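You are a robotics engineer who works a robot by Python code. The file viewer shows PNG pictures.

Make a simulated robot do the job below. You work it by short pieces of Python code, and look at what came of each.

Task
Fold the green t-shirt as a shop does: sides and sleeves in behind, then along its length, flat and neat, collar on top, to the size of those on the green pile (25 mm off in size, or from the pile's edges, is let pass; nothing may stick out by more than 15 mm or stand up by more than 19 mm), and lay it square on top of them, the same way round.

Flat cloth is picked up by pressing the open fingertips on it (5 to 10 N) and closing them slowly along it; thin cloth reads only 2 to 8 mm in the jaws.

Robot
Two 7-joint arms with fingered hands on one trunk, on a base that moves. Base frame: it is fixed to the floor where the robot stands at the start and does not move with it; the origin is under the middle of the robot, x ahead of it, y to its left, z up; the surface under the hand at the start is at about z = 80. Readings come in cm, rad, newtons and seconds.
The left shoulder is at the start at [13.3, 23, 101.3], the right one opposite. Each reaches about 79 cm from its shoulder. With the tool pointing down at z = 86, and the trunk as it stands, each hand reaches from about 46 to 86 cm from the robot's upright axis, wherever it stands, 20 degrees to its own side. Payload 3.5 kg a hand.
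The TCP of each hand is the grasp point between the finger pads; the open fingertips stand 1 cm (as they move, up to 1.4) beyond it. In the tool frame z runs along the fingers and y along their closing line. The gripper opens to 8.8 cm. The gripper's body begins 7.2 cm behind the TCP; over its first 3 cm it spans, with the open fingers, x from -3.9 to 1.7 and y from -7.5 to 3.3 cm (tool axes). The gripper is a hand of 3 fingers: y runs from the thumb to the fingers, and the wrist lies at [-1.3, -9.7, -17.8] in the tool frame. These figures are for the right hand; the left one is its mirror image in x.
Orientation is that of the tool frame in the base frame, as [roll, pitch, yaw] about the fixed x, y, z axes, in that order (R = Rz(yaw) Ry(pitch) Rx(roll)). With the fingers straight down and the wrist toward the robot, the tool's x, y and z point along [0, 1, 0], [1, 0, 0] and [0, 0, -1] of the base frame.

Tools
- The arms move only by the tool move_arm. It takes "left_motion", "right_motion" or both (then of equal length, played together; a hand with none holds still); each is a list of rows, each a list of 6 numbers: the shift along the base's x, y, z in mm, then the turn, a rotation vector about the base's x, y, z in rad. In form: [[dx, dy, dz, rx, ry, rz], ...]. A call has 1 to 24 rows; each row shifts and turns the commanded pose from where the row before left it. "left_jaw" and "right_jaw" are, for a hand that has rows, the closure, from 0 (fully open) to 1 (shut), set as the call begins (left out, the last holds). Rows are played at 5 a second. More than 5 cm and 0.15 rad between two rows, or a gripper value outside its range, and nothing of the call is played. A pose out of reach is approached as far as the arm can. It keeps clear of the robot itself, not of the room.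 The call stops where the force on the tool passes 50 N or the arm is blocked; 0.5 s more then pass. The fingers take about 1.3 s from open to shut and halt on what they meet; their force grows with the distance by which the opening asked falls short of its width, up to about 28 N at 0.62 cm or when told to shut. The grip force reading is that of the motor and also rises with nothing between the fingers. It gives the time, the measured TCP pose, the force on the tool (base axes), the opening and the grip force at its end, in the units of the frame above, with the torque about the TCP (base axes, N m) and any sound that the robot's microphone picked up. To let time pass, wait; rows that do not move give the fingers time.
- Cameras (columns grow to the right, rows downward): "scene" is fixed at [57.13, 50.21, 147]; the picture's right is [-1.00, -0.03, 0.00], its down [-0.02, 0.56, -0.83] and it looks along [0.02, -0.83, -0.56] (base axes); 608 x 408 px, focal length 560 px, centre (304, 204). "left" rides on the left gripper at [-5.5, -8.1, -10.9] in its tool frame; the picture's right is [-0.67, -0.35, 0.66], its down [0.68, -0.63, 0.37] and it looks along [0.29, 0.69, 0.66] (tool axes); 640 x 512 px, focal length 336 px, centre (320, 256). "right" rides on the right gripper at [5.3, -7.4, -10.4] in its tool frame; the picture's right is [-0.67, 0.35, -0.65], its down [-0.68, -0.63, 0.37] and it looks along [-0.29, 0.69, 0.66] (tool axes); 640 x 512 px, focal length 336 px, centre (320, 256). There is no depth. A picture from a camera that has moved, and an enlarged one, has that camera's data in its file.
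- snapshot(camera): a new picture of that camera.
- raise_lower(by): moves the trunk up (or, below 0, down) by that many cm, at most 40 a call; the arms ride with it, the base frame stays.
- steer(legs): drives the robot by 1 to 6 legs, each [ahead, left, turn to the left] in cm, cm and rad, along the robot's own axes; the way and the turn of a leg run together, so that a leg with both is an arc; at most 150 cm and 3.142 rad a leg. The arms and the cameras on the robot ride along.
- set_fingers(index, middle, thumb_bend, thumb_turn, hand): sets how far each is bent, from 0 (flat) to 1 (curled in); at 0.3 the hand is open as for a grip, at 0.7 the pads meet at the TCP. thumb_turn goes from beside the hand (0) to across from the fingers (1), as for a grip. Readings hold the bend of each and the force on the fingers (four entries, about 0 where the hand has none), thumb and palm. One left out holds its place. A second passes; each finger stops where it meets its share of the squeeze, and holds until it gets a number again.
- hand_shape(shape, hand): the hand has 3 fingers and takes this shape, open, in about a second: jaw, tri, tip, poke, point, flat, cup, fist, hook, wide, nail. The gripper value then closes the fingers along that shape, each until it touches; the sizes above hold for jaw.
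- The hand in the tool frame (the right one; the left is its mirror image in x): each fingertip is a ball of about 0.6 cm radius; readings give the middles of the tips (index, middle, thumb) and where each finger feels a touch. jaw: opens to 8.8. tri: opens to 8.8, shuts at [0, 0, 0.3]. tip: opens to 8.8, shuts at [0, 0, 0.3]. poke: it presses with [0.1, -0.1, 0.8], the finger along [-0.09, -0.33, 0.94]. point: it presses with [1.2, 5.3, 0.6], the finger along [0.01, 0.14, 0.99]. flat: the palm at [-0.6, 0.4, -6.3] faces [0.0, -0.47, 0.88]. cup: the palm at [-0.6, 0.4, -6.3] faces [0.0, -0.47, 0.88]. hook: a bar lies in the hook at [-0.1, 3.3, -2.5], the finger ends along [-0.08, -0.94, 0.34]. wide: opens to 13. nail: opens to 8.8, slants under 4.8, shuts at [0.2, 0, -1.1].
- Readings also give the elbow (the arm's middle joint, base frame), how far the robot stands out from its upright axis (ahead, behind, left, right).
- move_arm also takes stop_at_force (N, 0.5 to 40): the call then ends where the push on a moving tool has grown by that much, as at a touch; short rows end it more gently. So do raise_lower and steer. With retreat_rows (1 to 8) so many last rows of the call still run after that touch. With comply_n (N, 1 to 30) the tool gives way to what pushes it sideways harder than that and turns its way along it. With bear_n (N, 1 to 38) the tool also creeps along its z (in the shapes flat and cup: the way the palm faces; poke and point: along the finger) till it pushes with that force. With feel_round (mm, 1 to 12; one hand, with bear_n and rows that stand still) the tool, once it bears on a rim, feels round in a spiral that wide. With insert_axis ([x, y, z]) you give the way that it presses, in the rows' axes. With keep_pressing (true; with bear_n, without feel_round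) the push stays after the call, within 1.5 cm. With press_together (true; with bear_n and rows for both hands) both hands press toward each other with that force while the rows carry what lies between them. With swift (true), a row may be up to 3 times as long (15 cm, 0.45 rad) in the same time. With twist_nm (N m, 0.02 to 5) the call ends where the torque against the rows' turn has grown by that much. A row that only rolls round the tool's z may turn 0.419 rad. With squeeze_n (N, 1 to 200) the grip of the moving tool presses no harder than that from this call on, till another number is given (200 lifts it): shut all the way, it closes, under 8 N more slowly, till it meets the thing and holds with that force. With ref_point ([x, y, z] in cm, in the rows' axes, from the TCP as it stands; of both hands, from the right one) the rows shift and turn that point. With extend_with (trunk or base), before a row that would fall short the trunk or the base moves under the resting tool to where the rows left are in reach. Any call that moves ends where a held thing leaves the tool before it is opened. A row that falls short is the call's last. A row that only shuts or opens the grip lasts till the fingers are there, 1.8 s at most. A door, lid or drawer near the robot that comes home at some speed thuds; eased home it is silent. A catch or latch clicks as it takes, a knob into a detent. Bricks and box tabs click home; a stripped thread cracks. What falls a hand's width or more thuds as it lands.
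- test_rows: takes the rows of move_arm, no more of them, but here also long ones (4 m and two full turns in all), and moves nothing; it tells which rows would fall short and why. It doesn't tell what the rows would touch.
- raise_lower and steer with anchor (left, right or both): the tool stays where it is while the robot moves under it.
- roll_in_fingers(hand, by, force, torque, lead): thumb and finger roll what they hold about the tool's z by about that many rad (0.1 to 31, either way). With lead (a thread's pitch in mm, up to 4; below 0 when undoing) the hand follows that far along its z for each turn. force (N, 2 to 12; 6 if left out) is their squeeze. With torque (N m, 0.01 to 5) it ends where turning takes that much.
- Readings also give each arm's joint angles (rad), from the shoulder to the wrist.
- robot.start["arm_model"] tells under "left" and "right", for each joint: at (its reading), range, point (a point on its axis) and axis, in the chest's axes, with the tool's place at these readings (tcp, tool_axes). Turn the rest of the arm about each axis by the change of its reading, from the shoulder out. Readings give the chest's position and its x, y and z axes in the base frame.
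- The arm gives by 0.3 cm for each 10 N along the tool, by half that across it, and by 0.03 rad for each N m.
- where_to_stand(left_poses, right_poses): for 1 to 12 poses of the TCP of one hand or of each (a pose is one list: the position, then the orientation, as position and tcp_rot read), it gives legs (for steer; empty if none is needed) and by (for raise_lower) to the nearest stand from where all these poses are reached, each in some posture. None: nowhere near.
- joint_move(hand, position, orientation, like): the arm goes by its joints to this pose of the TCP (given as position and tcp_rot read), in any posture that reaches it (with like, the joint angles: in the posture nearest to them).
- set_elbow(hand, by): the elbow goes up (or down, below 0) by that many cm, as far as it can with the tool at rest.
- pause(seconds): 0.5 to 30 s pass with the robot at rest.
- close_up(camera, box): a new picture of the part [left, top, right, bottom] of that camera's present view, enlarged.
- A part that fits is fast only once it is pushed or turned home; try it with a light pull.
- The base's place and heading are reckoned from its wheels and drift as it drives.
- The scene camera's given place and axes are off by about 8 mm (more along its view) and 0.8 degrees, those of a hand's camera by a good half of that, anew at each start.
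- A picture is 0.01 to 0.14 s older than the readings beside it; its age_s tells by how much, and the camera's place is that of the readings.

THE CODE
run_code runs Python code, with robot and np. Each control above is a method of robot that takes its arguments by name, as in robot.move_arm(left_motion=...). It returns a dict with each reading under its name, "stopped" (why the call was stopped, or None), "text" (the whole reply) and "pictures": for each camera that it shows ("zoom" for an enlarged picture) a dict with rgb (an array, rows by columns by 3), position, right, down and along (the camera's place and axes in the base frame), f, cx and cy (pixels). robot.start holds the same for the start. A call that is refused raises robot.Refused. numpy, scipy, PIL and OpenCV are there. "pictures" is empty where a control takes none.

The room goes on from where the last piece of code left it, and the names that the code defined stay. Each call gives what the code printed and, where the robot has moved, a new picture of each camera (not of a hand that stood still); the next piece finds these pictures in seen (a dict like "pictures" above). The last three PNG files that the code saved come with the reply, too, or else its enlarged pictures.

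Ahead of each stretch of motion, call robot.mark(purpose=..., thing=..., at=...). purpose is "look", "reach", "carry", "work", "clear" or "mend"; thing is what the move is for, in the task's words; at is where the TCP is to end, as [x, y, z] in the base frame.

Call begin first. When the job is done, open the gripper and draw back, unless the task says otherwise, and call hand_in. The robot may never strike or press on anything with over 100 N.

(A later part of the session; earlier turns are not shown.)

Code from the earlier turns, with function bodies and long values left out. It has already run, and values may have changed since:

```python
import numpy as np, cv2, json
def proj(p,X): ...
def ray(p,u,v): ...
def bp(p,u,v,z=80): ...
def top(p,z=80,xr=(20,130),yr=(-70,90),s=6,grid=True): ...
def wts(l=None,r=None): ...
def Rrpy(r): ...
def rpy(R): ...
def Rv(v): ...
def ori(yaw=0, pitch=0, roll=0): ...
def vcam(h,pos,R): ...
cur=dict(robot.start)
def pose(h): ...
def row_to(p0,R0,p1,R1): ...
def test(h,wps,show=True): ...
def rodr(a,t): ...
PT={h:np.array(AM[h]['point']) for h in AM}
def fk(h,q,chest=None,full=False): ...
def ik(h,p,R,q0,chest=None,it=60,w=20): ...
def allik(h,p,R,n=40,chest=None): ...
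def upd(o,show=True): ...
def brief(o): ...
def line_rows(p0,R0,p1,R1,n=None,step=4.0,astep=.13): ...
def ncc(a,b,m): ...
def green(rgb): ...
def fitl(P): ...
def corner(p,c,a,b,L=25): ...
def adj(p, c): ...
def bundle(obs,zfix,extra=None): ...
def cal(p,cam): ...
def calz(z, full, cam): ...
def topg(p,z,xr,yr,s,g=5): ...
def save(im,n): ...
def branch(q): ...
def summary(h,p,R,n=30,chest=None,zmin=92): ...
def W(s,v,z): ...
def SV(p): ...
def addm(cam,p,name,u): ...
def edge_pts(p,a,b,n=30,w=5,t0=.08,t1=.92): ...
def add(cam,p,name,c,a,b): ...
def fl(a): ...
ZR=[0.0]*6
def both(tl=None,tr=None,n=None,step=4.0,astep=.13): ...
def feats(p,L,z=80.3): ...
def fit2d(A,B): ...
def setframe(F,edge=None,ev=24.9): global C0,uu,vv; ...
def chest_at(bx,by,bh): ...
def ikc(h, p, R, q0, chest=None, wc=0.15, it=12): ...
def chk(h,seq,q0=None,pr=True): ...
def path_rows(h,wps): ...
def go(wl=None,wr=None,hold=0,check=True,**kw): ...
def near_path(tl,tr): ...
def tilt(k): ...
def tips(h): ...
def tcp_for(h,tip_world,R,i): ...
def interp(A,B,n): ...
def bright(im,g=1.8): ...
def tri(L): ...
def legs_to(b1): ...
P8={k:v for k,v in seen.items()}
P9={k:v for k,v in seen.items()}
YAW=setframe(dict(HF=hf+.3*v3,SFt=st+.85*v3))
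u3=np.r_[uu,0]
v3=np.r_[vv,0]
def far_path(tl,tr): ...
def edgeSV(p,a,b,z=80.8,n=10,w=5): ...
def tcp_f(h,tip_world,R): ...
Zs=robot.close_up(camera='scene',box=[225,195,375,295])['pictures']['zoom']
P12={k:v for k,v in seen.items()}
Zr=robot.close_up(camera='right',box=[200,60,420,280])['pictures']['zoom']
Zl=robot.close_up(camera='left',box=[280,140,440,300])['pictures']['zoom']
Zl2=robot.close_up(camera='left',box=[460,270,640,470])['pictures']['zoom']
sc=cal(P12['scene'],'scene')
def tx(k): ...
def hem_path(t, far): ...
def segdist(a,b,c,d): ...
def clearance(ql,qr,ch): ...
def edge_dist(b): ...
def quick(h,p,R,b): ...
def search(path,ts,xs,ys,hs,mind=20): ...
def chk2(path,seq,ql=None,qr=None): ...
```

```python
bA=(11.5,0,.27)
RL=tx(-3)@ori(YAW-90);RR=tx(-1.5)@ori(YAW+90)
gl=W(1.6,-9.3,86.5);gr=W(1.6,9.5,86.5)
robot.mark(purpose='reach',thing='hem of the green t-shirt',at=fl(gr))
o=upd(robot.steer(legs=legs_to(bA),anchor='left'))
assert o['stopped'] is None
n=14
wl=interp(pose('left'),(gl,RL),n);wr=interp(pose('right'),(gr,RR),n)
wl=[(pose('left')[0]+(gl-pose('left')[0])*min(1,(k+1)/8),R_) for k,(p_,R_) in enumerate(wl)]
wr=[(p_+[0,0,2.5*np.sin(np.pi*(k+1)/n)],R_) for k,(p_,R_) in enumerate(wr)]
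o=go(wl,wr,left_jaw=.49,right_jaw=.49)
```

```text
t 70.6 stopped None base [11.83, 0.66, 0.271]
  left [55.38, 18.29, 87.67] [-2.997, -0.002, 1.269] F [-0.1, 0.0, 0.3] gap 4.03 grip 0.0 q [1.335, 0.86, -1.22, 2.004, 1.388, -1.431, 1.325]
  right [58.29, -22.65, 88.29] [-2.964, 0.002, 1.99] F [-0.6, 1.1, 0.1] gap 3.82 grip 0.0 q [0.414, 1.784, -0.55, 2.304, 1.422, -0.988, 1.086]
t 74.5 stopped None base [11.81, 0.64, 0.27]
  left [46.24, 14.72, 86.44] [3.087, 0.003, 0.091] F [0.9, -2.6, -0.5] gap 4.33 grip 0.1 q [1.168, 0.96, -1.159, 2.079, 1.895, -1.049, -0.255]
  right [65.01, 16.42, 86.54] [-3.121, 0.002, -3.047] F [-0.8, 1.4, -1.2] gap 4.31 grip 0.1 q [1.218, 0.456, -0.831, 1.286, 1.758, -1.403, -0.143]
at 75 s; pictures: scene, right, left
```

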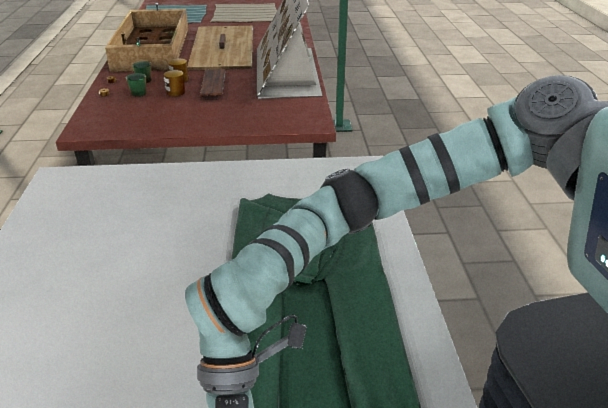

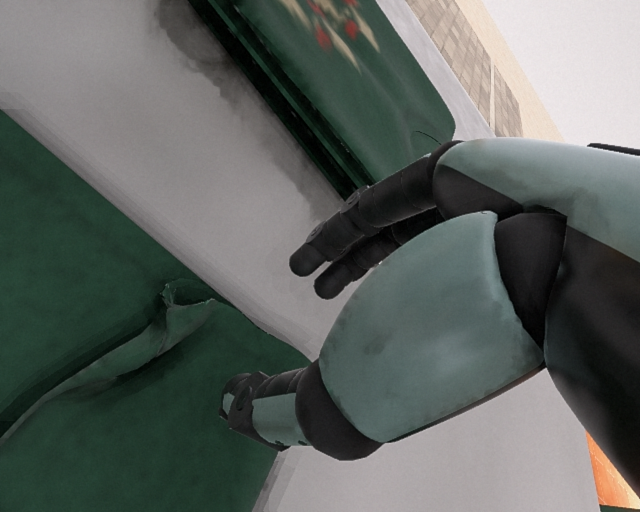

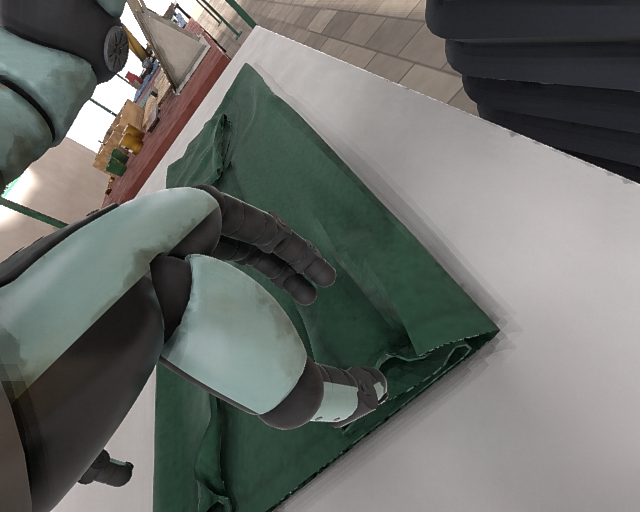

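```python
P13={k:v for k,v in seen.items()}
print(o['text'])
for h in('left','right'):
    p,R=pose(h);c=P13[h];print(h,{k:(v if k!='rgb' else v.shape) for k,v in c.items()});print('  in tool',(R.T@(c['position']-p)).round(2),(R.T@c['along']).round(3),(R.T@c['right']).round(3))
s2=robot.snapshot(camera='right')['pictures']['right']
ims=[]
for c,T in((P8['right'],None),(s2,tips('right'))):
    im=bright(c['rgb'],1.5).copy()
    if T is not None:
        for t_ in T:
            u,_=proj(cal(c,'right'),t_);cv2.circle(im,(int(u[0]),int(u[1])),4,(255,0,0),1)
    ims.append(im)
save(np.hstack(ims),'a.png')
save(np.hstack([bright(topg(cal(P13['left'],'left'),80.4,(38,76),(2,24),20,g=2),1.6),bright(topg(cal(s2,'right'),80.4,(38,76),(2,24),20,g=2),1.6)]),'b.png')
```

```text
time_s: 74.5
left_position: [46.24, 14.72, 86.44]
left_tcp_rot: [3.087, 0.003, 0.091]
left_force: [0.9, -2.6, -0.5]
left_moment: [0.49, 0.07, 0.05]
left_finger_gap: 4.33
left_grip_force: 0.1
left_shape: jaw
left_bend: [0.51, 0.5, 0.5, 1.0]
left_finger forces: [0.0, 0.0, 0.0, 0.1, 0.0, 0.0]
left_fingertips: [[-0.5, 2.88, 0.28], [0.98, 2.82, 0.31], [-0.03, -2.83, 0.14]]
left_joint angles: [1.168, 0.96, -1.159, 2.079, 1.895, -1.049, -0.255]
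left_elbow: [30.1, 49.0, 106.1]
right_position: [65.01, 16.42, 86.54]
right_tcp_rot: [-3.121, 0.002, -3.047]
right_force: [-0.8, 1.4, -1.2]
right_moment: [-0.18, 0.04, -0.24]
right_finger_gap: 4.31
right_grip_force: 0.1
right_shape: jaw
right_bend: [0.5, 0.5, 0.5, 1.0]
right_finger forces: [0.0, 0.0, 0.0, 0.0, 0.0, 0.0]
right_fingertips: [[0.45, 2.82, 0.42], [-1.04, 2.78, 0.41], [-0.06, -2.89, 0.33]]
right_joint angles: [1.218, 0.456, -0.831, 1.286, 1.758, -1.403, -0.143]
right_elbow: [53.11, -17.9, 101.6]
left joints allow a turn about the tool's z of: [4.189, -1.92]
right joints allow a turn about the tool's z of: [2.618, -0.873]
trunk travel left (down, up): [-21.0, 24.5]
robot x, y, heading: [11.81, 0.64, 0.27]
stands out: [61.0, 24.0, 48.0, 36.0]
chest position: [13.74, 1.01, 113.15]
chest axes: [[0.9516, 0.2609, -0.1627], [-0.2645, 0.9644, -0.0004], [0.1568, 0.0434, 0.9867]]
left {'position': array([40.12, 22.77, 96.83]), 'right': array([-0.6967,  0.2511, -0.672 ]), 'down': array([ 0.6275,  0.6673, -0.4012]), 'along': array([ 0.3477, -0.7012, -0.6225]), 'f': 336.1, 'cx': 320.0, 'cy': 256.0, 'age_s': 0.04, 'rgb': (512, 640, 3)}
  in tool [ -5.39  -7.99 -10.83] [0.284 0.695 0.661] [-0.669 -0.35   0.656]
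right {'position': array([60.74,  9.6 , 96.42]), 'right': array([0.6326, 0.4228, 0.6489]), 'down': array([ 0.7411, -0.5737, -0.3488]), 'along': array([ 0.2249,  0.7015, -0.6763]), 'f': 336.1, 'cx': 320.0, 'cy': 256.0, 'age_s': 0.027, 'rgb': (512, 640, 3)}
  in tool [ 4.88 -6.59 -9.76] [-0.289  0.691  0.663] [-0.671  0.348 -0.655]
at 75 s; pictures: a.png, b.png
```

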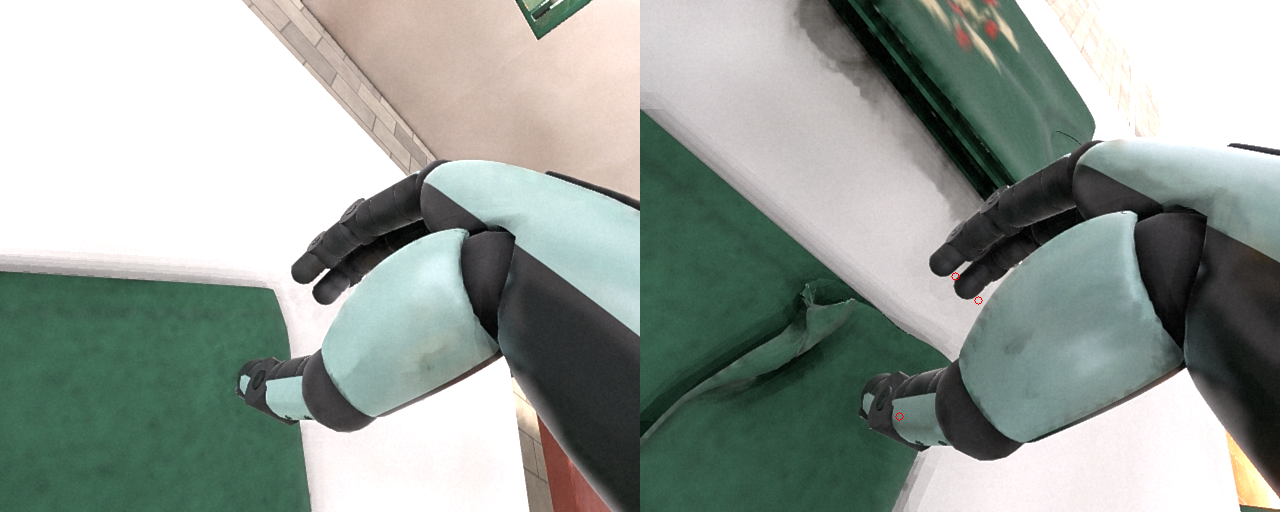

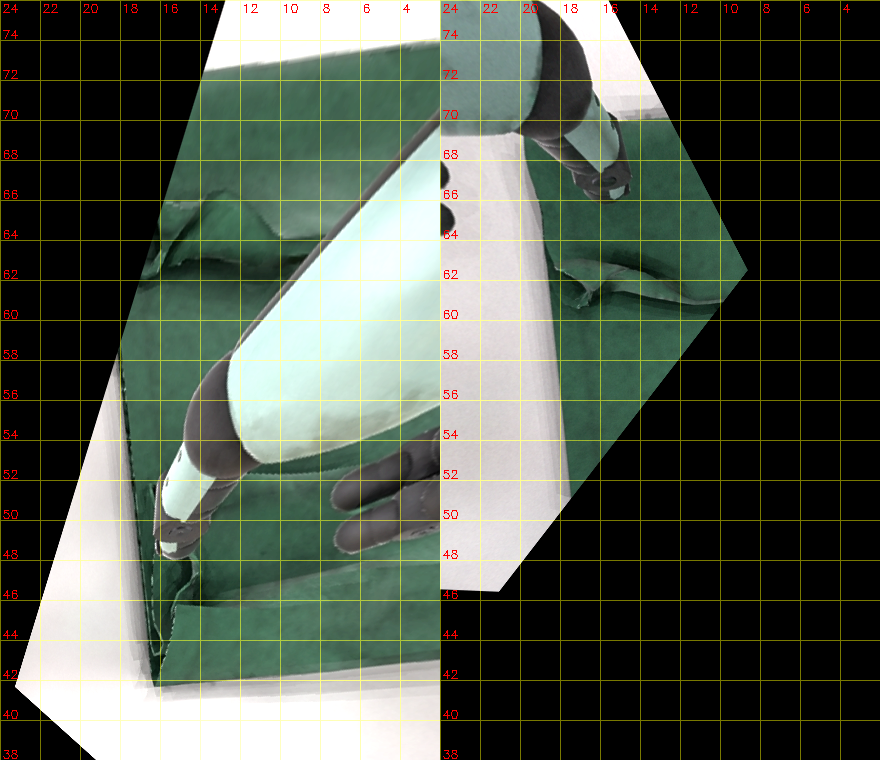

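```python
gl=np.array([46.3,15.2,82.2]);gr=np.array([65.3,17.35,82.2])
robot.mark(purpose='reach',thing='hem of the green t-shirt',at=fl(gr-[0,0,1]))
o=upd(robot.move_arm(**both((gl,RL),(gr,RR),n=3)))
o=upd(robot.move_arm(left_motion=[ZR]*6,right_motion=[ZR]*6,bear_n=6))
print(tips('left').round(2),tips('right').round(2))
```

```text
t 76.2 stopped None base [11.81, 0.64, 0.27]
  left [46.37, 15.1, 82.27] [3.087, 0.003, 0.091] F [0.7, -3.7, 0.1] gap 4.33 grip 0.0 q [1.084, 0.922, -1.183, 2.012, 1.831, -1.012, -0.34]
  right [65.36, 17.29, 82.13] [-3.11, -0.002, -3.047] F [1.3, 2.2, -1.7] gap 4.31 grip 0.1 q [1.183, 0.379, -0.843, 1.159, 1.702, -1.337, -0.253]
t 77.9 stopped None base [11.81, 0.64, 0.27]
  left [46.32, 15.04, 81.17] [3.089, -0.004, 0.091] F [-0.2, -3.0, 2.5] gap 4.37 grip 0.0 q [1.065, 0.908, -1.19, 1.995, 1.803, -1.0, -0.358]
  right [65.27, 17.31, 81.2] [-3.107, -0.002, -3.047] F [2.5, 1.1, 6.3] gap 4.43 grip 0.1 q [1.173, 0.365, -0.846, 1.134, 1.688, -1.323, -0.276]
[[46.09 12.12 81.04]
 [47.55 12.31 81.01]
 [46.04 17.84 80.88]] [[64.56 20.06 80.68]
 [65.94 20.22 80.83]
 [65.58 14.32 81.08]]
at 78 s; pictures: scene, right, left
```

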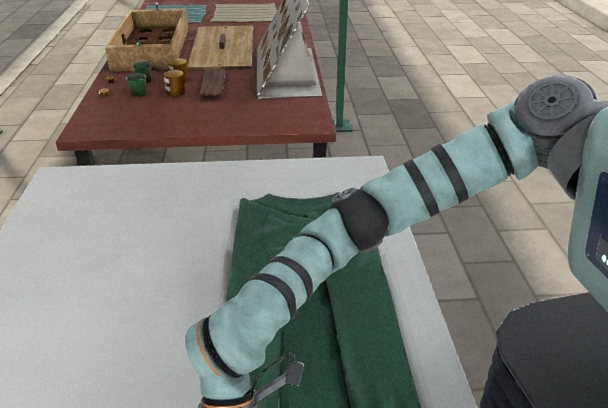

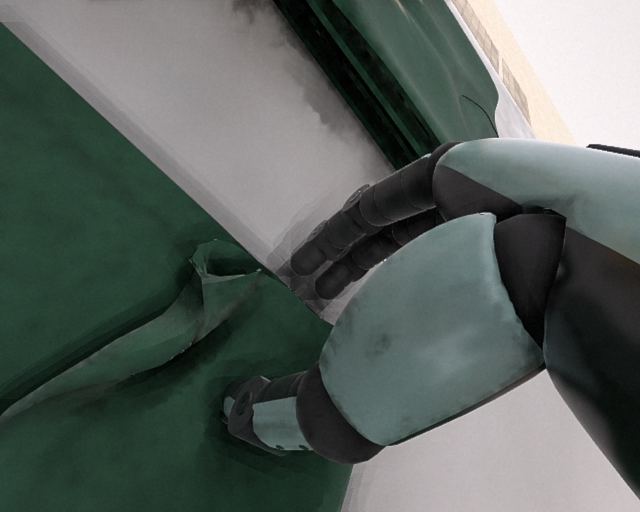

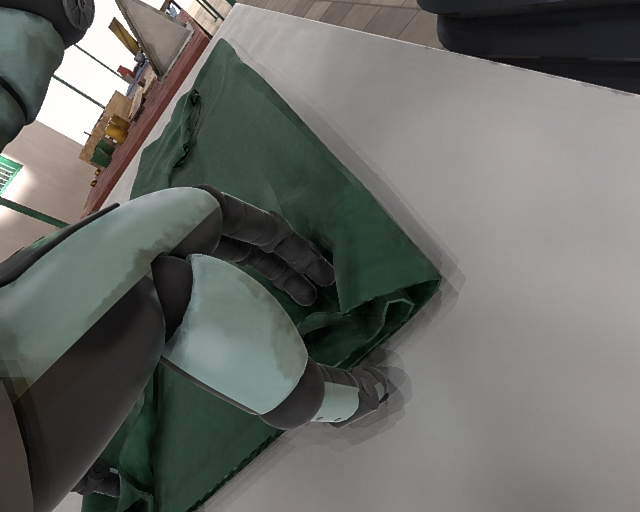

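```python
robot.mark(purpose='work',thing='pinch up the hem of the green t-shirt',at=fl(pose('right')[0]+u3*2.2))
rows=[fl(np.r_[u3*2.2,0,0,0])]*10+[ZR]*2
o=upd(robot.move_arm(left_motion=rows,right_motion=rows,bear_n=6,left_jaw=1,right_jaw=1,squeeze_n=7.5))
print(cur['left_fingertips'],cur['right_fingertips'])
print(tips('left').round(2),tips('right').round(2))
Zl=robot.close_up(camera='left',box=[270,250,470,410])['pictures']['zoom']
Zr=robot.close_up(camera='right',box=[150,250,370,426])['pictures']['zoom']
save(np.hstack([bright(Zl['rgb'],2),bright(Zr['rgb'],2.2)]),'a.png')
```

```text
t 80.7 stopped None base [11.81, 0.65, 0.27]
  left [46.57, 12.91, 81.3] [3.093, -0.005, 0.093] F [0.9, -1.4, 5.9] gap 0.0 grip 7.1 q [1.093, 0.85, -1.211, 1.988, 1.747, -1.002, -0.278]
  right [65.46, 15.18, 81.32] [-3.112, -0.002, -3.047] F [1.2, 3.5, 4.5] gap 0.0 grip 7.1 q [1.138, 0.426, -0.834, 1.208, 1.707, -1.337, -0.272]
[[-0.51, 0.29, 0.29], [0.92, 0.33, 0.29], [0.05, -1.21, 0.43]] [[0.52, 0.1, 0.26], [-0.91, 0.29, 0.4], [-0.01, -0.99, 0.2]]
[[46.09 12.56 81.02]
 [47.52 12.65 81.03]
 [46.51 14.1  80.81]] [[64.93 15.22 81.06]
 [66.34 15.54 80.91]
 [65.56 14.19 81.15]]
at 81 s; pictures: scene, right, left, a.png
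```

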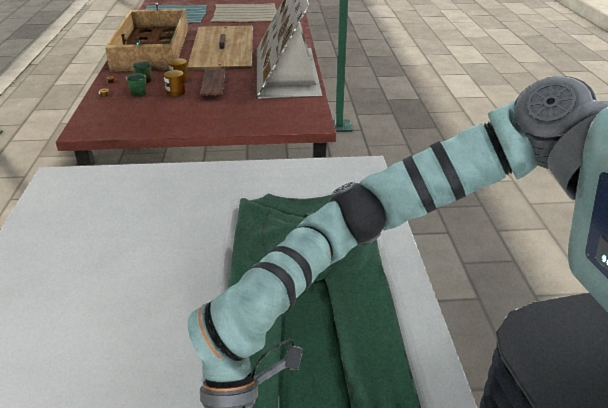

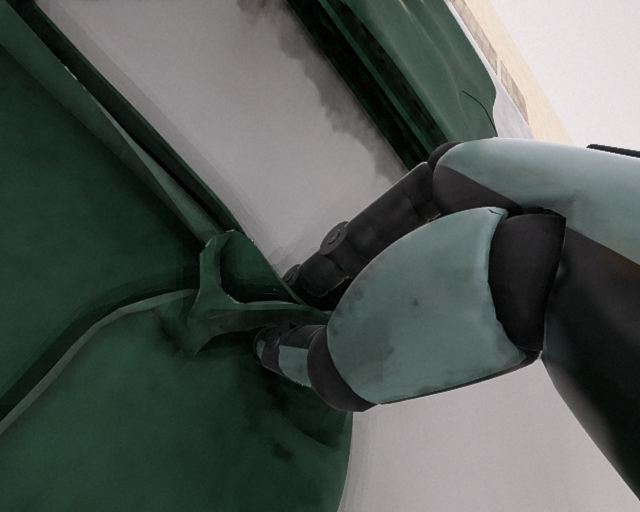

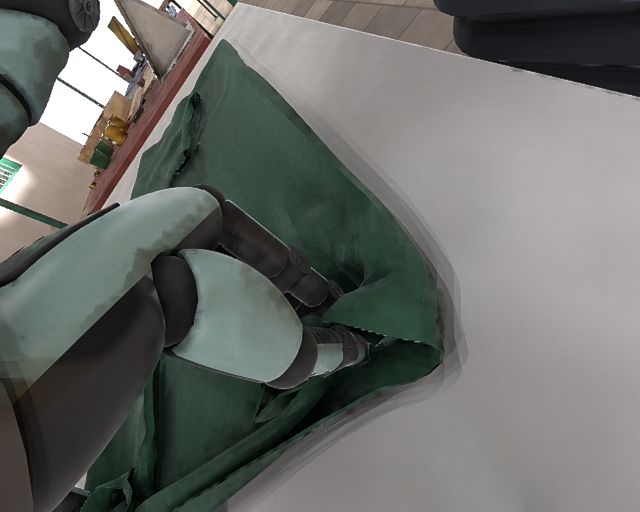

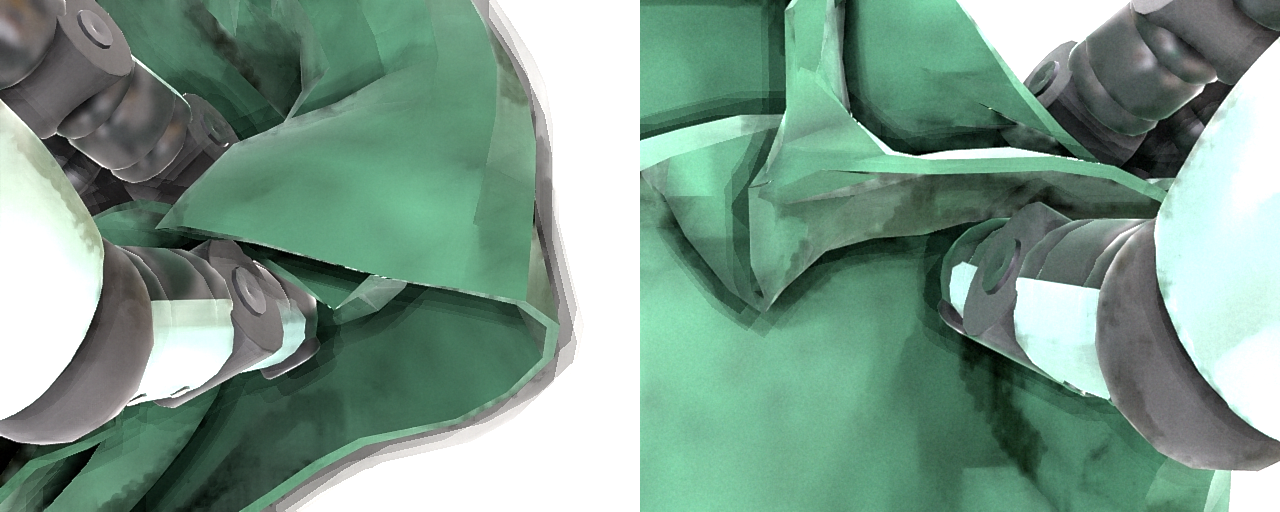

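```python
P14={k:v for k,v in seen.items()}
robot.mark(purpose='work',thing='lift the hem of the green t-shirt',at=fl(pose('right')[0]+[0,0,3]))
rows=[ZR]+[fl(np.r_[u3*1.0,0,0,0]+[0,0,11,0,0,0])]*3
o=upd(robot.move_arm(left_motion=rows,right_motion=rows,left_jaw=1,right_jaw=1,squeeze_n=16))
print(cur['left_fingertips'],cur['right_fingertips'])
Zl=robot.close_up(camera='left',box=[250,250,500,450])['pictures']['zoom']
Zr=robot.close_up(camera='right',box=[130,220,380,420])['pictures']['zoom']
save(np.hstack([bright(Zl['rgb'],2),bright(Zr['rgb'],2.2)]),'a.png')
```

```text
t 82.6 stopped None base [11.81, 0.64, 0.27]
  left [46.57, 12.56, 84.41] [3.093, -0.005, 0.091] F [1.2, -3.6, -0.5] gap 0.0 grip 15.9 q [1.155, 0.874, -1.192, 2.042, 1.792, -1.031, -0.208]
  right [65.5, 14.8, 84.24] [-3.11, -0.002, -3.047] F [1.0, 1.5, -2.1] gap 0.0 grip 16.0 q [1.171, 0.469, -0.827, 1.276, 1.747, -1.388, -0.199]
[[-0.64, 0.18, 0.3], [1.07, 0.2, 0.31], [-0.03, -1.09, 0.39]] [[0.52, 0.1, 0.26], [-0.71, 0.18, 0.3], [0.02, -0.9, 0.17]]
at 83 s; pictures: scene, right, left, a.png
```

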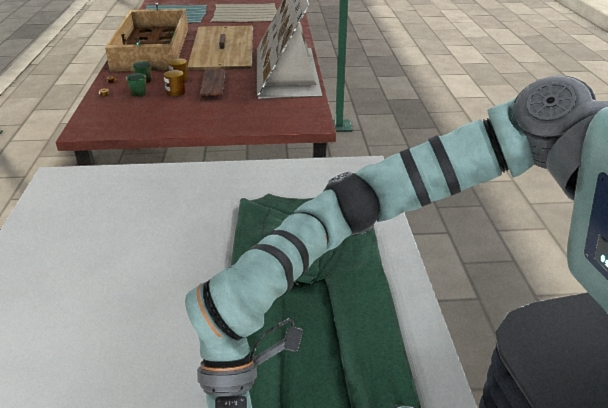

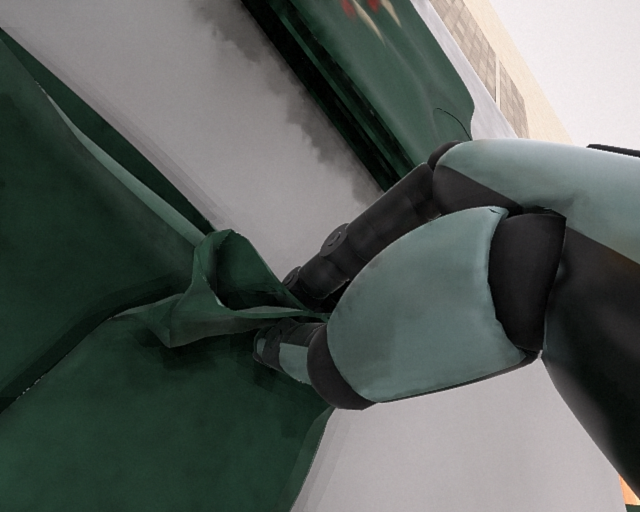

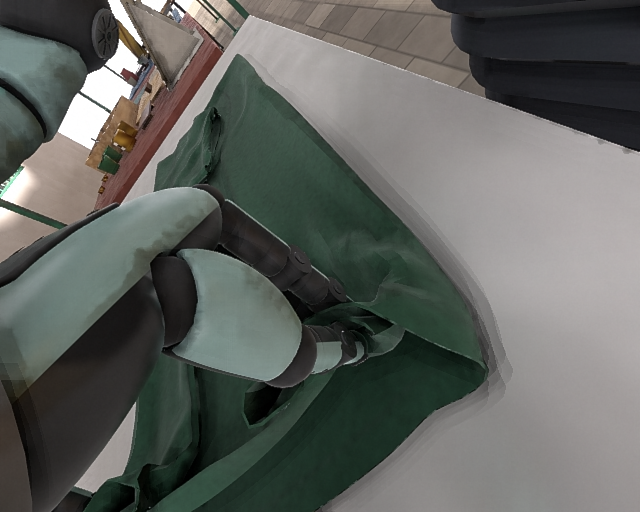

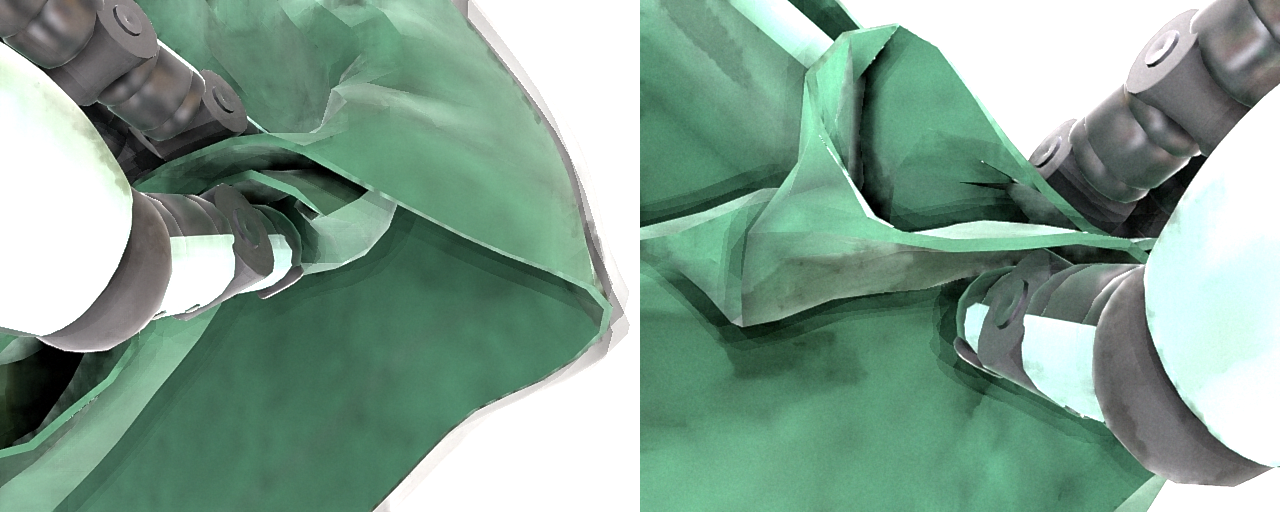

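```python
P15={k:v for k,v in seen.items()}
ims=[bright(topg(cal(P15[h],h),80.3,(38,76),(2,24),20,g=2),1.8) for h in('left','right')]+[bright(topg(cal(P14['left'],'left'),80.3,(38,76),(2,24),20,g=2),1.8)]
save(np.hstack(ims),'a.png')
Zl2=robot.close_up(camera='left',box=[40,380,240,512])['pictures']['zoom']
Zr2=robot.close_up(camera='right',box=[0,20,300,280])['pictures']['zoom']
save(bright(Zl2['rgb'],2.3),'b.png');save(bright(Zr2['rgb'],1.8),'c.png')
```

```text
at 83 s; pictures: a.png, b.png, c.png
```

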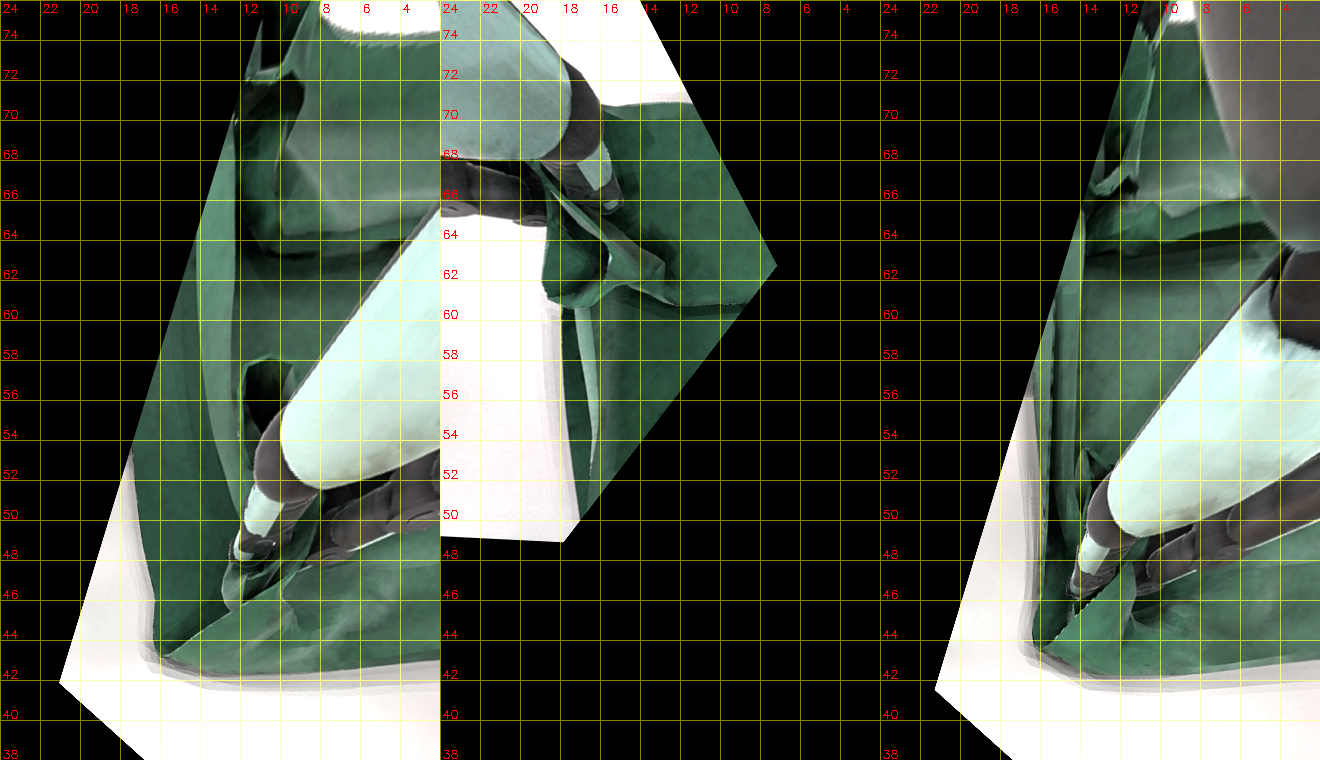

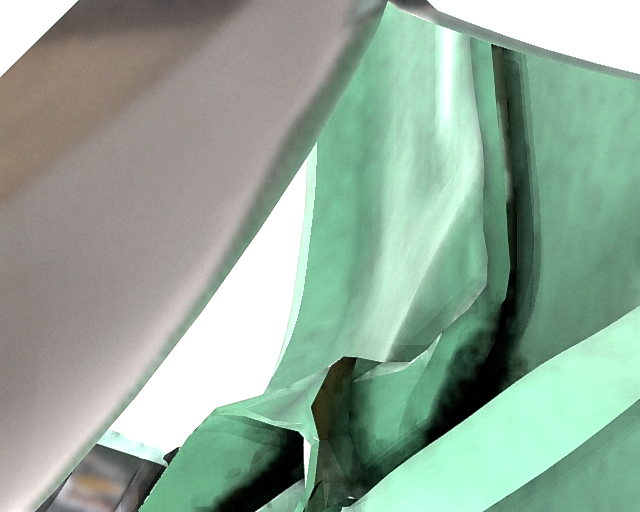

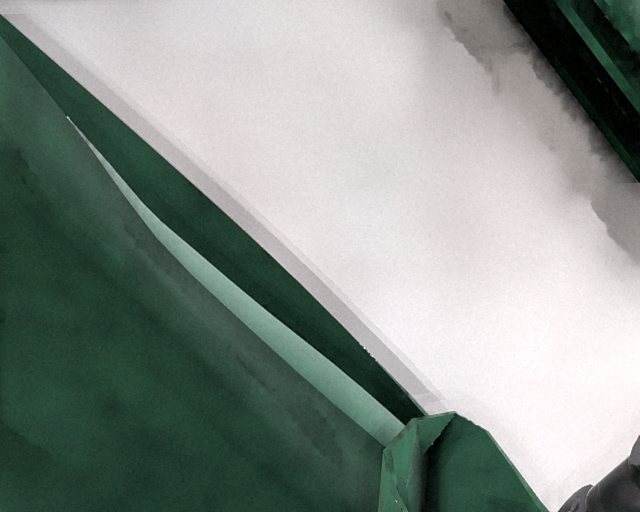

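```python
svl,svr=SV(pose('left')[0]),SV(pose('right')[0]);print(svl,svr)
def hem_path(th):
    a=np.radians(th);c=np.cos(a)
    z=81.3+27*(0.6*np.sin(a)+0.4*(1-np.sqrt(c*c+.01)+.005))+1.9*np.clip((th-120)/60,0,1)
    k=np.clip((th-15)/150,0,1)
    return dict(left=(W(32.0-28.3*c,svl[1],z),tx(-3+28*k)@ori(YAW-90)),right=(W(31.5-28.3*c,svr[1],z),tx(-1.5+21*k)@ori(YAW+90)))
ths=[16,24,32,40,47,54]
robot.mark(purpose='work',thing='fold the green t-shirt along its length',at=fl(hem_path(54)['right'][0]))
o=go([hem_path(t)['left'] for t in ths],[hem_path(t)['right'] for t in ths])
```

```text
[ 3.72202129 -9.21890507] [3.26026333 9.83757099]
t 84.6 stopped None base [11.81, 0.64, 0.27]
  left [47.68, 0.94, 98.83] [-3.072, 0.003, 0.096] F [0.9, -3.4, -0.6] gap 0.0 grip 16.6 q [1.691, 0.59, -1.203, 1.936, 2.002, -1.232, 0.288]
  right [66.57, 3.18, 98.8] [3.07, 0.0, -3.049] F [0.7, 0.3, -0.8] gap 0.0 grip 16.3 q [1.185, 0.887, -0.637, 1.606, 2.152, -1.573, -0.099]
at 85 s; pictures: scene, right, left
```

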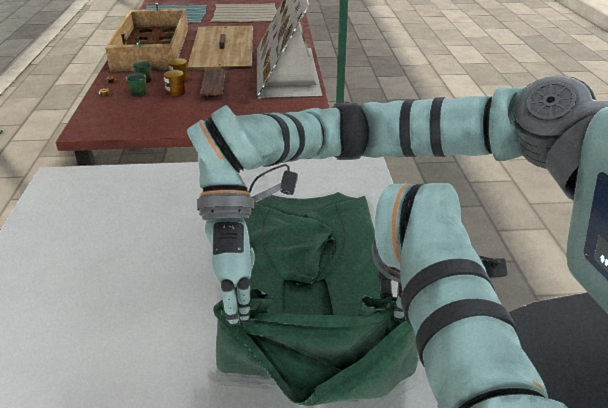

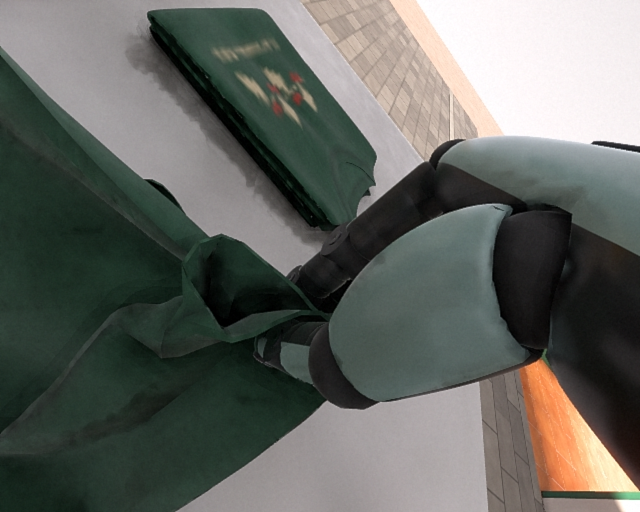

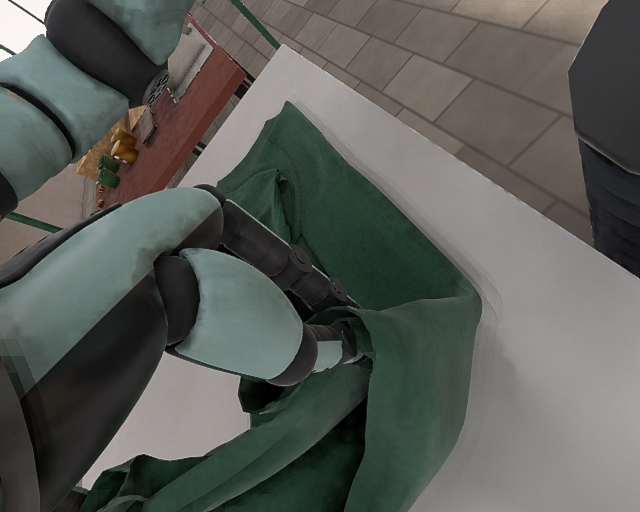

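```python
ths=[61,68,75,82,90]
robot.mark(purpose='work',thing='fold the green t-shirt along its length',at=fl(hem_path(90)['right'][0]))
o=go([hem_path(t)['left'] for t in ths],[hem_path(t)['right'] for t in ths])
bB=(14.0,-37,.36)
chk2(hem_path,[(90,cur['robot x, y, heading']),(90,bB),(120,bB),(150,bB),(180,bB)])
print(legs_to(bB),edge_dist(bB))
```

```text
t 87.1 stopped None base [11.81, 0.64, 0.27]
  left [49.22, -15.74, 107.19] [-2.948, 0.0, 0.093] F [0.6, -2.7, -0.2] gap 0.0 grip 16.6 q [2.11, 0.054, -1.169, 1.234, 2.278, -1.442, 0.316]
  right [68.19, -13.38, 107.25] [2.986, 0.002, -3.044] F [0.9, 2.3, -1.4] gap 0.0 grip 15.7 q [1.082, 1.269, -0.422, 1.532, 2.651, -1.805, -0.284]
90 [11.81  0.64  0.27] L err 0.0 m 0.43 [ 2.1  0.  -1.1  1.2  2.2 -1.5  0.3] ez 121 | R err 0.0 m 0.27 [ 1.   1.1 -0.2  1.5  2.6 -2.  -0.1] ez 108 | clear 19
90 [ 14.   -37.     0.36] L err 0.0 m 0.32 [ 1.6  1.  -0.9  1.9  2.5 -1.8  0. ] ez 117 | R err 0.0 m 0.84 [ 1.5  0.4 -0.6  1.2  1.9 -1.6  0. ] ez 110 | clear 19
120 [ 14.   -37.     0.36] L err 0.0 m 0.65 [ 1.7  0.5 -1.1  1.8  2.2 -1.6  0.3] ez 115 | R err 0.0 m 0.82 [ 1.1  0.8 -0.4  1.6  2.  -1.6 -0.1] ez 103 | clear 19
150 [ 14.   -37.     0.36] L err 0.0 m 0.55 [ 1.7  0.1 -1.3  1.5  2.  -1.6  0.3] ez 111 | R err 0.0 m 0.73 [ 0.7  0.9 -0.3  1.6  2.1 -1.5 -0.4] ez 97 | clear 19
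180 [ 14.   -37.     0.36] L err 0.0 m 0.33 [ 1.6 -0.1 -1.4  1.3  1.8 -1.5  0.2] ez 107 | R err 0.0 m 0.73 [ 0.6  0.8 -0.2  1.5  2.1 -1.5 -0.7] ez 93 | clear 19
[[-9.582481667312335, -36.478784117464706, 0.08999999999999997]] 24.8605
at 87 s; pictures: scene, right, left
```

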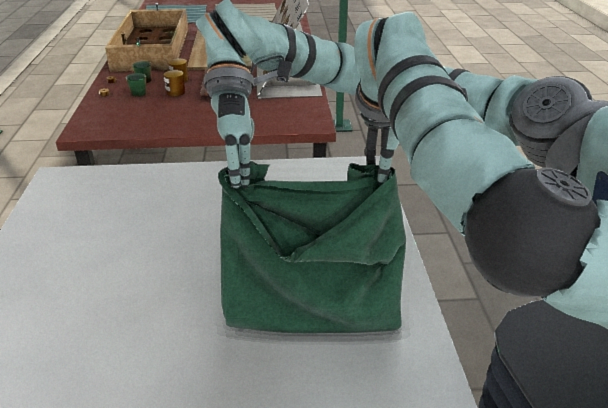

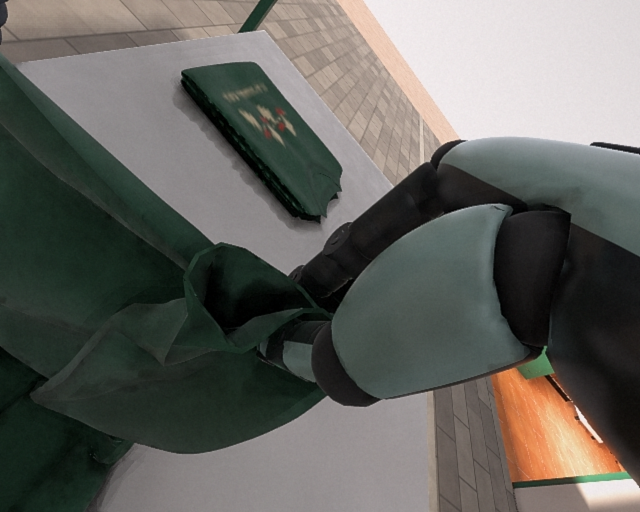

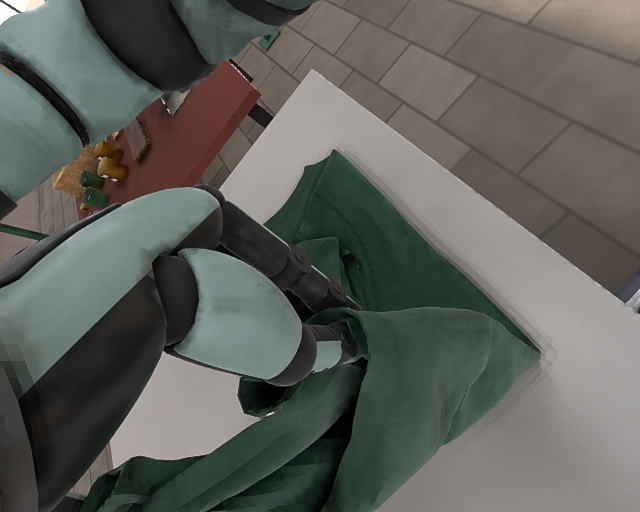

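```python
robot.mark(purpose='work',thing='fold the green t-shirt along its length',at=fl(hem_path(160)['right'][0]))
o=upd(robot.steer(legs=legs_to(bB),anchor='both'))
assert o['stopped'] is None
ths=[96,102,108,114,120,126,132,138,144,150,156,162]
o=go([hem_path(t)['left'] for t in ths],[hem_path(t)['right'] for t in ths])
Zs=robot.close_up(camera='scene',box=[200,160,440,340])['pictures']['zoom']
```

```text
t 95.6 stopped None base [13.73, -38.79, 0.365]
  left [48.81, -16.29, 107.23] [-2.944, 0.0, 0.108] F [0.8, -4.2, 0.2] gap 0.0 grip 15.6 q [1.689, 1.023, -1.021, 1.918, 2.55, -1.674, -0.014]
  right [67.77, -13.67, 107.26] [2.988, 0.003, -3.034] F [-0.3, 1.9, -1.9] gap 0.0 grip 16.3 q [1.573, 0.532, -0.756, 1.19, 2.028, -1.473, 0.016]
t 99.2 stopped None base [13.73, -38.78, 0.365]
  left [51.82, -42.5, 88.22] [-2.714, -0.003, 0.095] F [0.1, -3.6, 0.6] gap 0.0 grip 15.8 q [1.754, 0.058, -1.403, 1.407, 1.979, -1.449, 0.262]
  right [70.67, -40.29, 88.16] [2.81, 0.002, -3.05] F [0.7, 0.9, -1.6] gap 0.0 grip 15.9 q [0.667, 0.963, -0.365, 1.581, 2.218, -1.328, -0.63]
at 99 s; pictures: scene, right, left, 180_zoom.png
```

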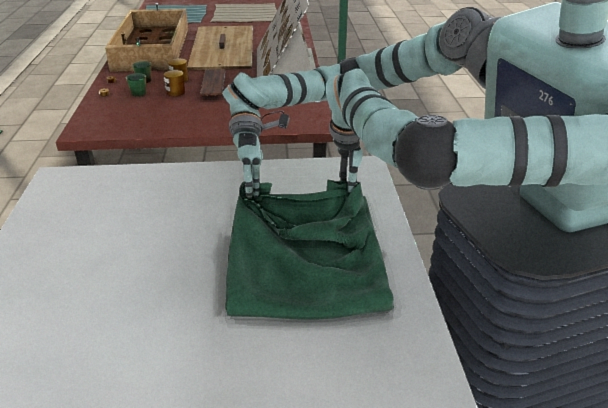

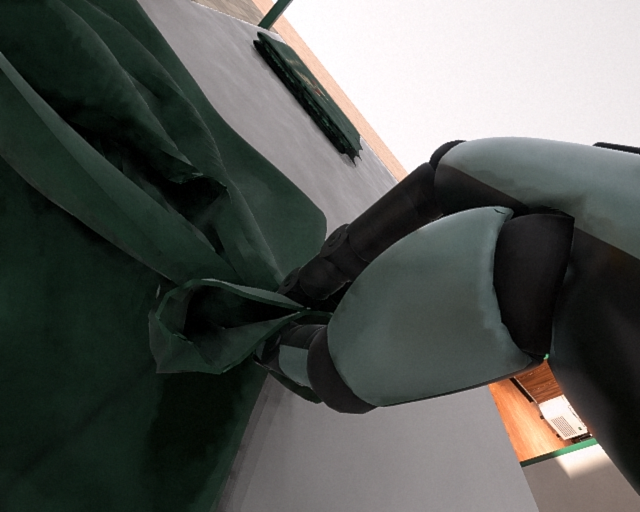

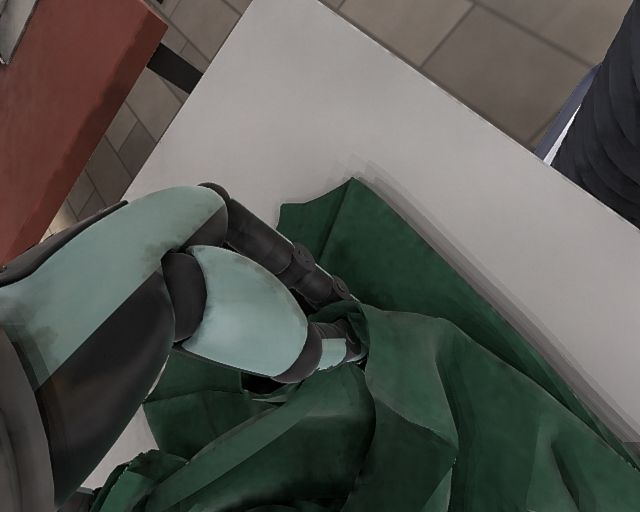

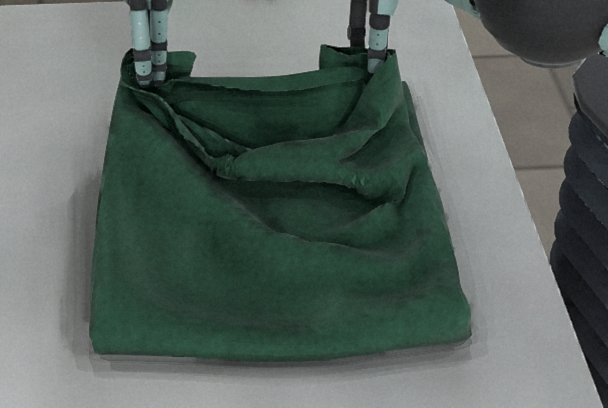

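```python
P16={k:v for k,v in seen.items()};Zs16=Zs
lc=cal(P16['left'],'left');sc=cal(P16['scene'],'scene');zc=cal(Zs,'scene')
print('left cam: collar N',SV(bp(lc,281,204,80.4)).round(1),'shoulder N',SV(bp(lc,353,177,80.7)).round(1),'table corner',bp(lc,287,-25,80.08).round(1))
sc12=cal(P12['scene'],'scene')
print('scene earlier: collar N',SV(bp(sc12,338.5,193,80.4)).round(1),'collar F',SV(bp(sc12,268,194,80.4)).round(1),'shoulder N',SV(bp(cal(P9['scene'],'scene'),365.5,197,80.7)).round(1),'shoulder F',SV(bp(sc12,242,198.5,80.7)).round(1))
for z in(80.8,81.3): print(z,edgeSV(zc,(97,352),(280,361),z,4,8).round(1).tolist(),edgeSV(zc,(280,361),(466,340),z,4,8).round(1).tolist())
print(SV(pose('left')[0]),SV(pose('right')[0]))
im=bright(Zs['rgb'],1.6).copy()
for h in('left','right'):
    for t_ in tips(h):
        u,_=proj(zc,t_);cv2.circle(im,(int(u[0]),int(u[1])),3,(255,0,0),1)
save(cv2.resize(im,None,fx=2,fy=2,interpolation=cv2.INTER_CUBIC),'a.png')
```

```text
left cam: collar N [70.1 -8. ] shoulder N [ 67.  -13.2] table corner [ 42.7 -68.6  80.1]
scene earlier: collar N [68.2 -8.5] collar F [68.7  6.8] shoulder N [ 65.8 -14. ] shoulder F [66.9 12.4]
80.8 [[32.3, 13.0], [31.9, 8.9], [31.4, 4.8], [30.8, 0.7]] [[30.8, -0.1], [30.9, -4.3], [31.5, -8.5], [32.1, -12.9]]
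81.3 [[31.8, 12.9], [31.4, 8.8], [30.9, 4.8], [30.4, 0.7]] [[30.3, -0.1], [30.4, -4.2], [31.0, -8.4], [31.6, -12.7]]
[59.03168733 -9.13558543] [58.59232455  9.83843787]
at 99 s; pictures: a.png
```

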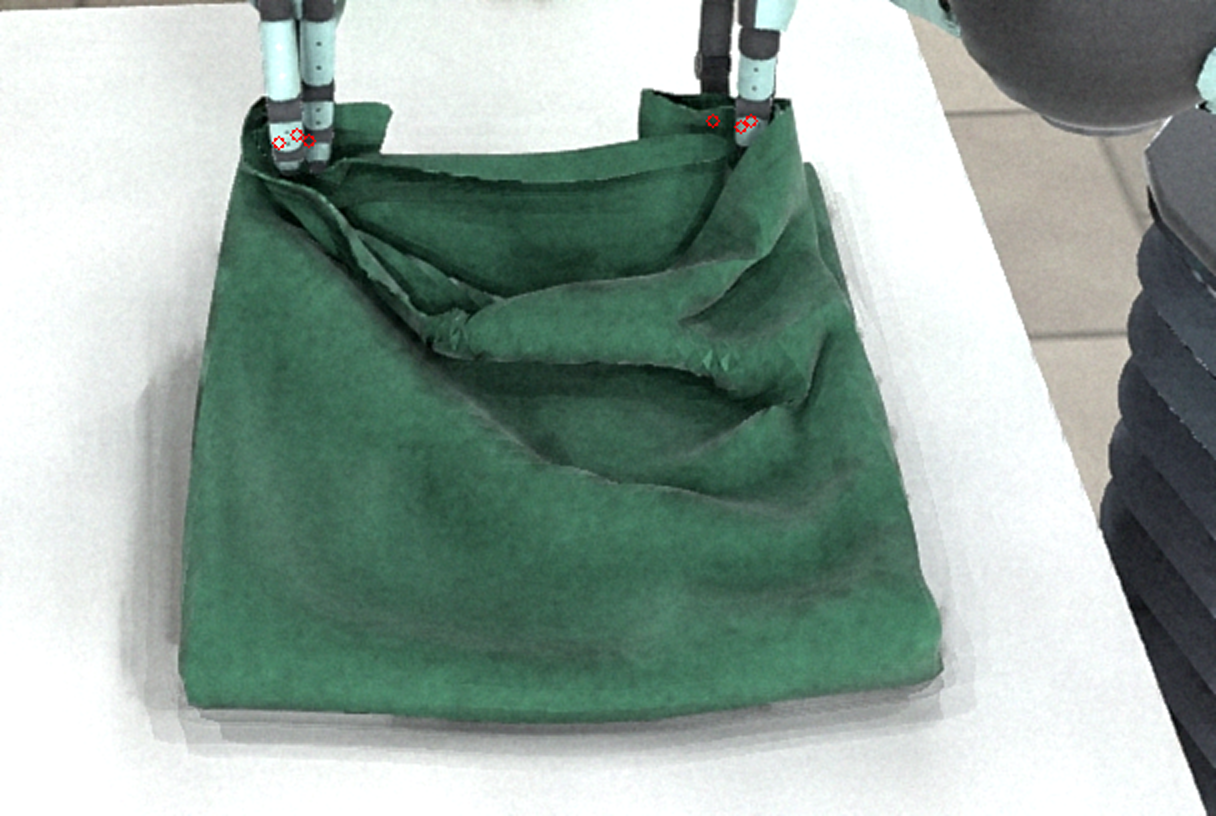

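```python
P_=hem_path(180)
endL=(W(62.0,svl[1]-.2,83.2),P_['left'][1]);endR=(W(61.8,svr[1]+.2,83.2),P_['right'][1])
def ease(A,B,n):
    out=interp(A,B,n);d=np.array(B[0])-np.array(A[0])
    return [(np.array(A[0])+d*np.array([min(1,1.4*(k+1)/n)]*2+[(k+1)/n]),R_) for k,(p_,R_) in enumerate(out)]
robot.mark(purpose='work',thing='fold the green t-shirt along its length',at=fl(endR[0]))
o=go(ease(pose('left'),endL,4),ease(pose('right'),endR,4))
pl,Rl=pose('left');pr,Rr=pose('right')
wl=[(pl+u3*.55*k+np.array([0,0,.1*k]),tx(-5*k)@Rl) for k in range(1,5)]
wr=[(pr+u3*.55*k+np.array([0,0,.1*k]),tx(-4*k)@Rr) for k in range(1,5)]
wl+=[(wl[-1][0]+u3*1.0*k+np.array([0,0,.3*k*k-.3*k]),tx(-1*k)@wl[-1][1]) for k in range(1,6)]
wr+=[(wr[-1][0]+u3*1.0*k+np.array([0,0,.3*k*k-.3*k]),tx(-1*k)@wr[-1][1]) for k in range(1,6)]
print(robot.test_rows(left_motion=path_rows('left',wl),right_motion=path_rows('right',wr))['text'][:400])
```

```text
t 100.6 stopped None base [13.73, -38.78, 0.365]
  left [51.81, -45.44, 83.25] [-2.705, 0.0, 0.094] F [0.7, -3.4, 0.4] gap 0.0 grip 15.8 q [1.773, -0.084, -1.546, 1.237, 1.976, -1.283, 0.169]
  right [71.16, -43.51, 83.23] [2.8, 0.002, -3.05] F [0.2, 1.1, -0.8] gap 0.0 grip 15.9 q [0.574, 0.929, -0.326, 1.475, 2.255, -1.358, -0.803]
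every row is in reach
left fingertips at the last pose, as now bent (base frame): [[51.8, -52.8, 89.3], [53.4, -52.6, 89.3], [52.3, -51.5, 89.2]]
right fingertips at the last pose, as now bent (base frame): [[71.3, -50.6, 89.4], [72.5, -50.4, 89.4], [71.9, -51.6, 89.4]]
at 101 s; pictures: scene, right, left
```

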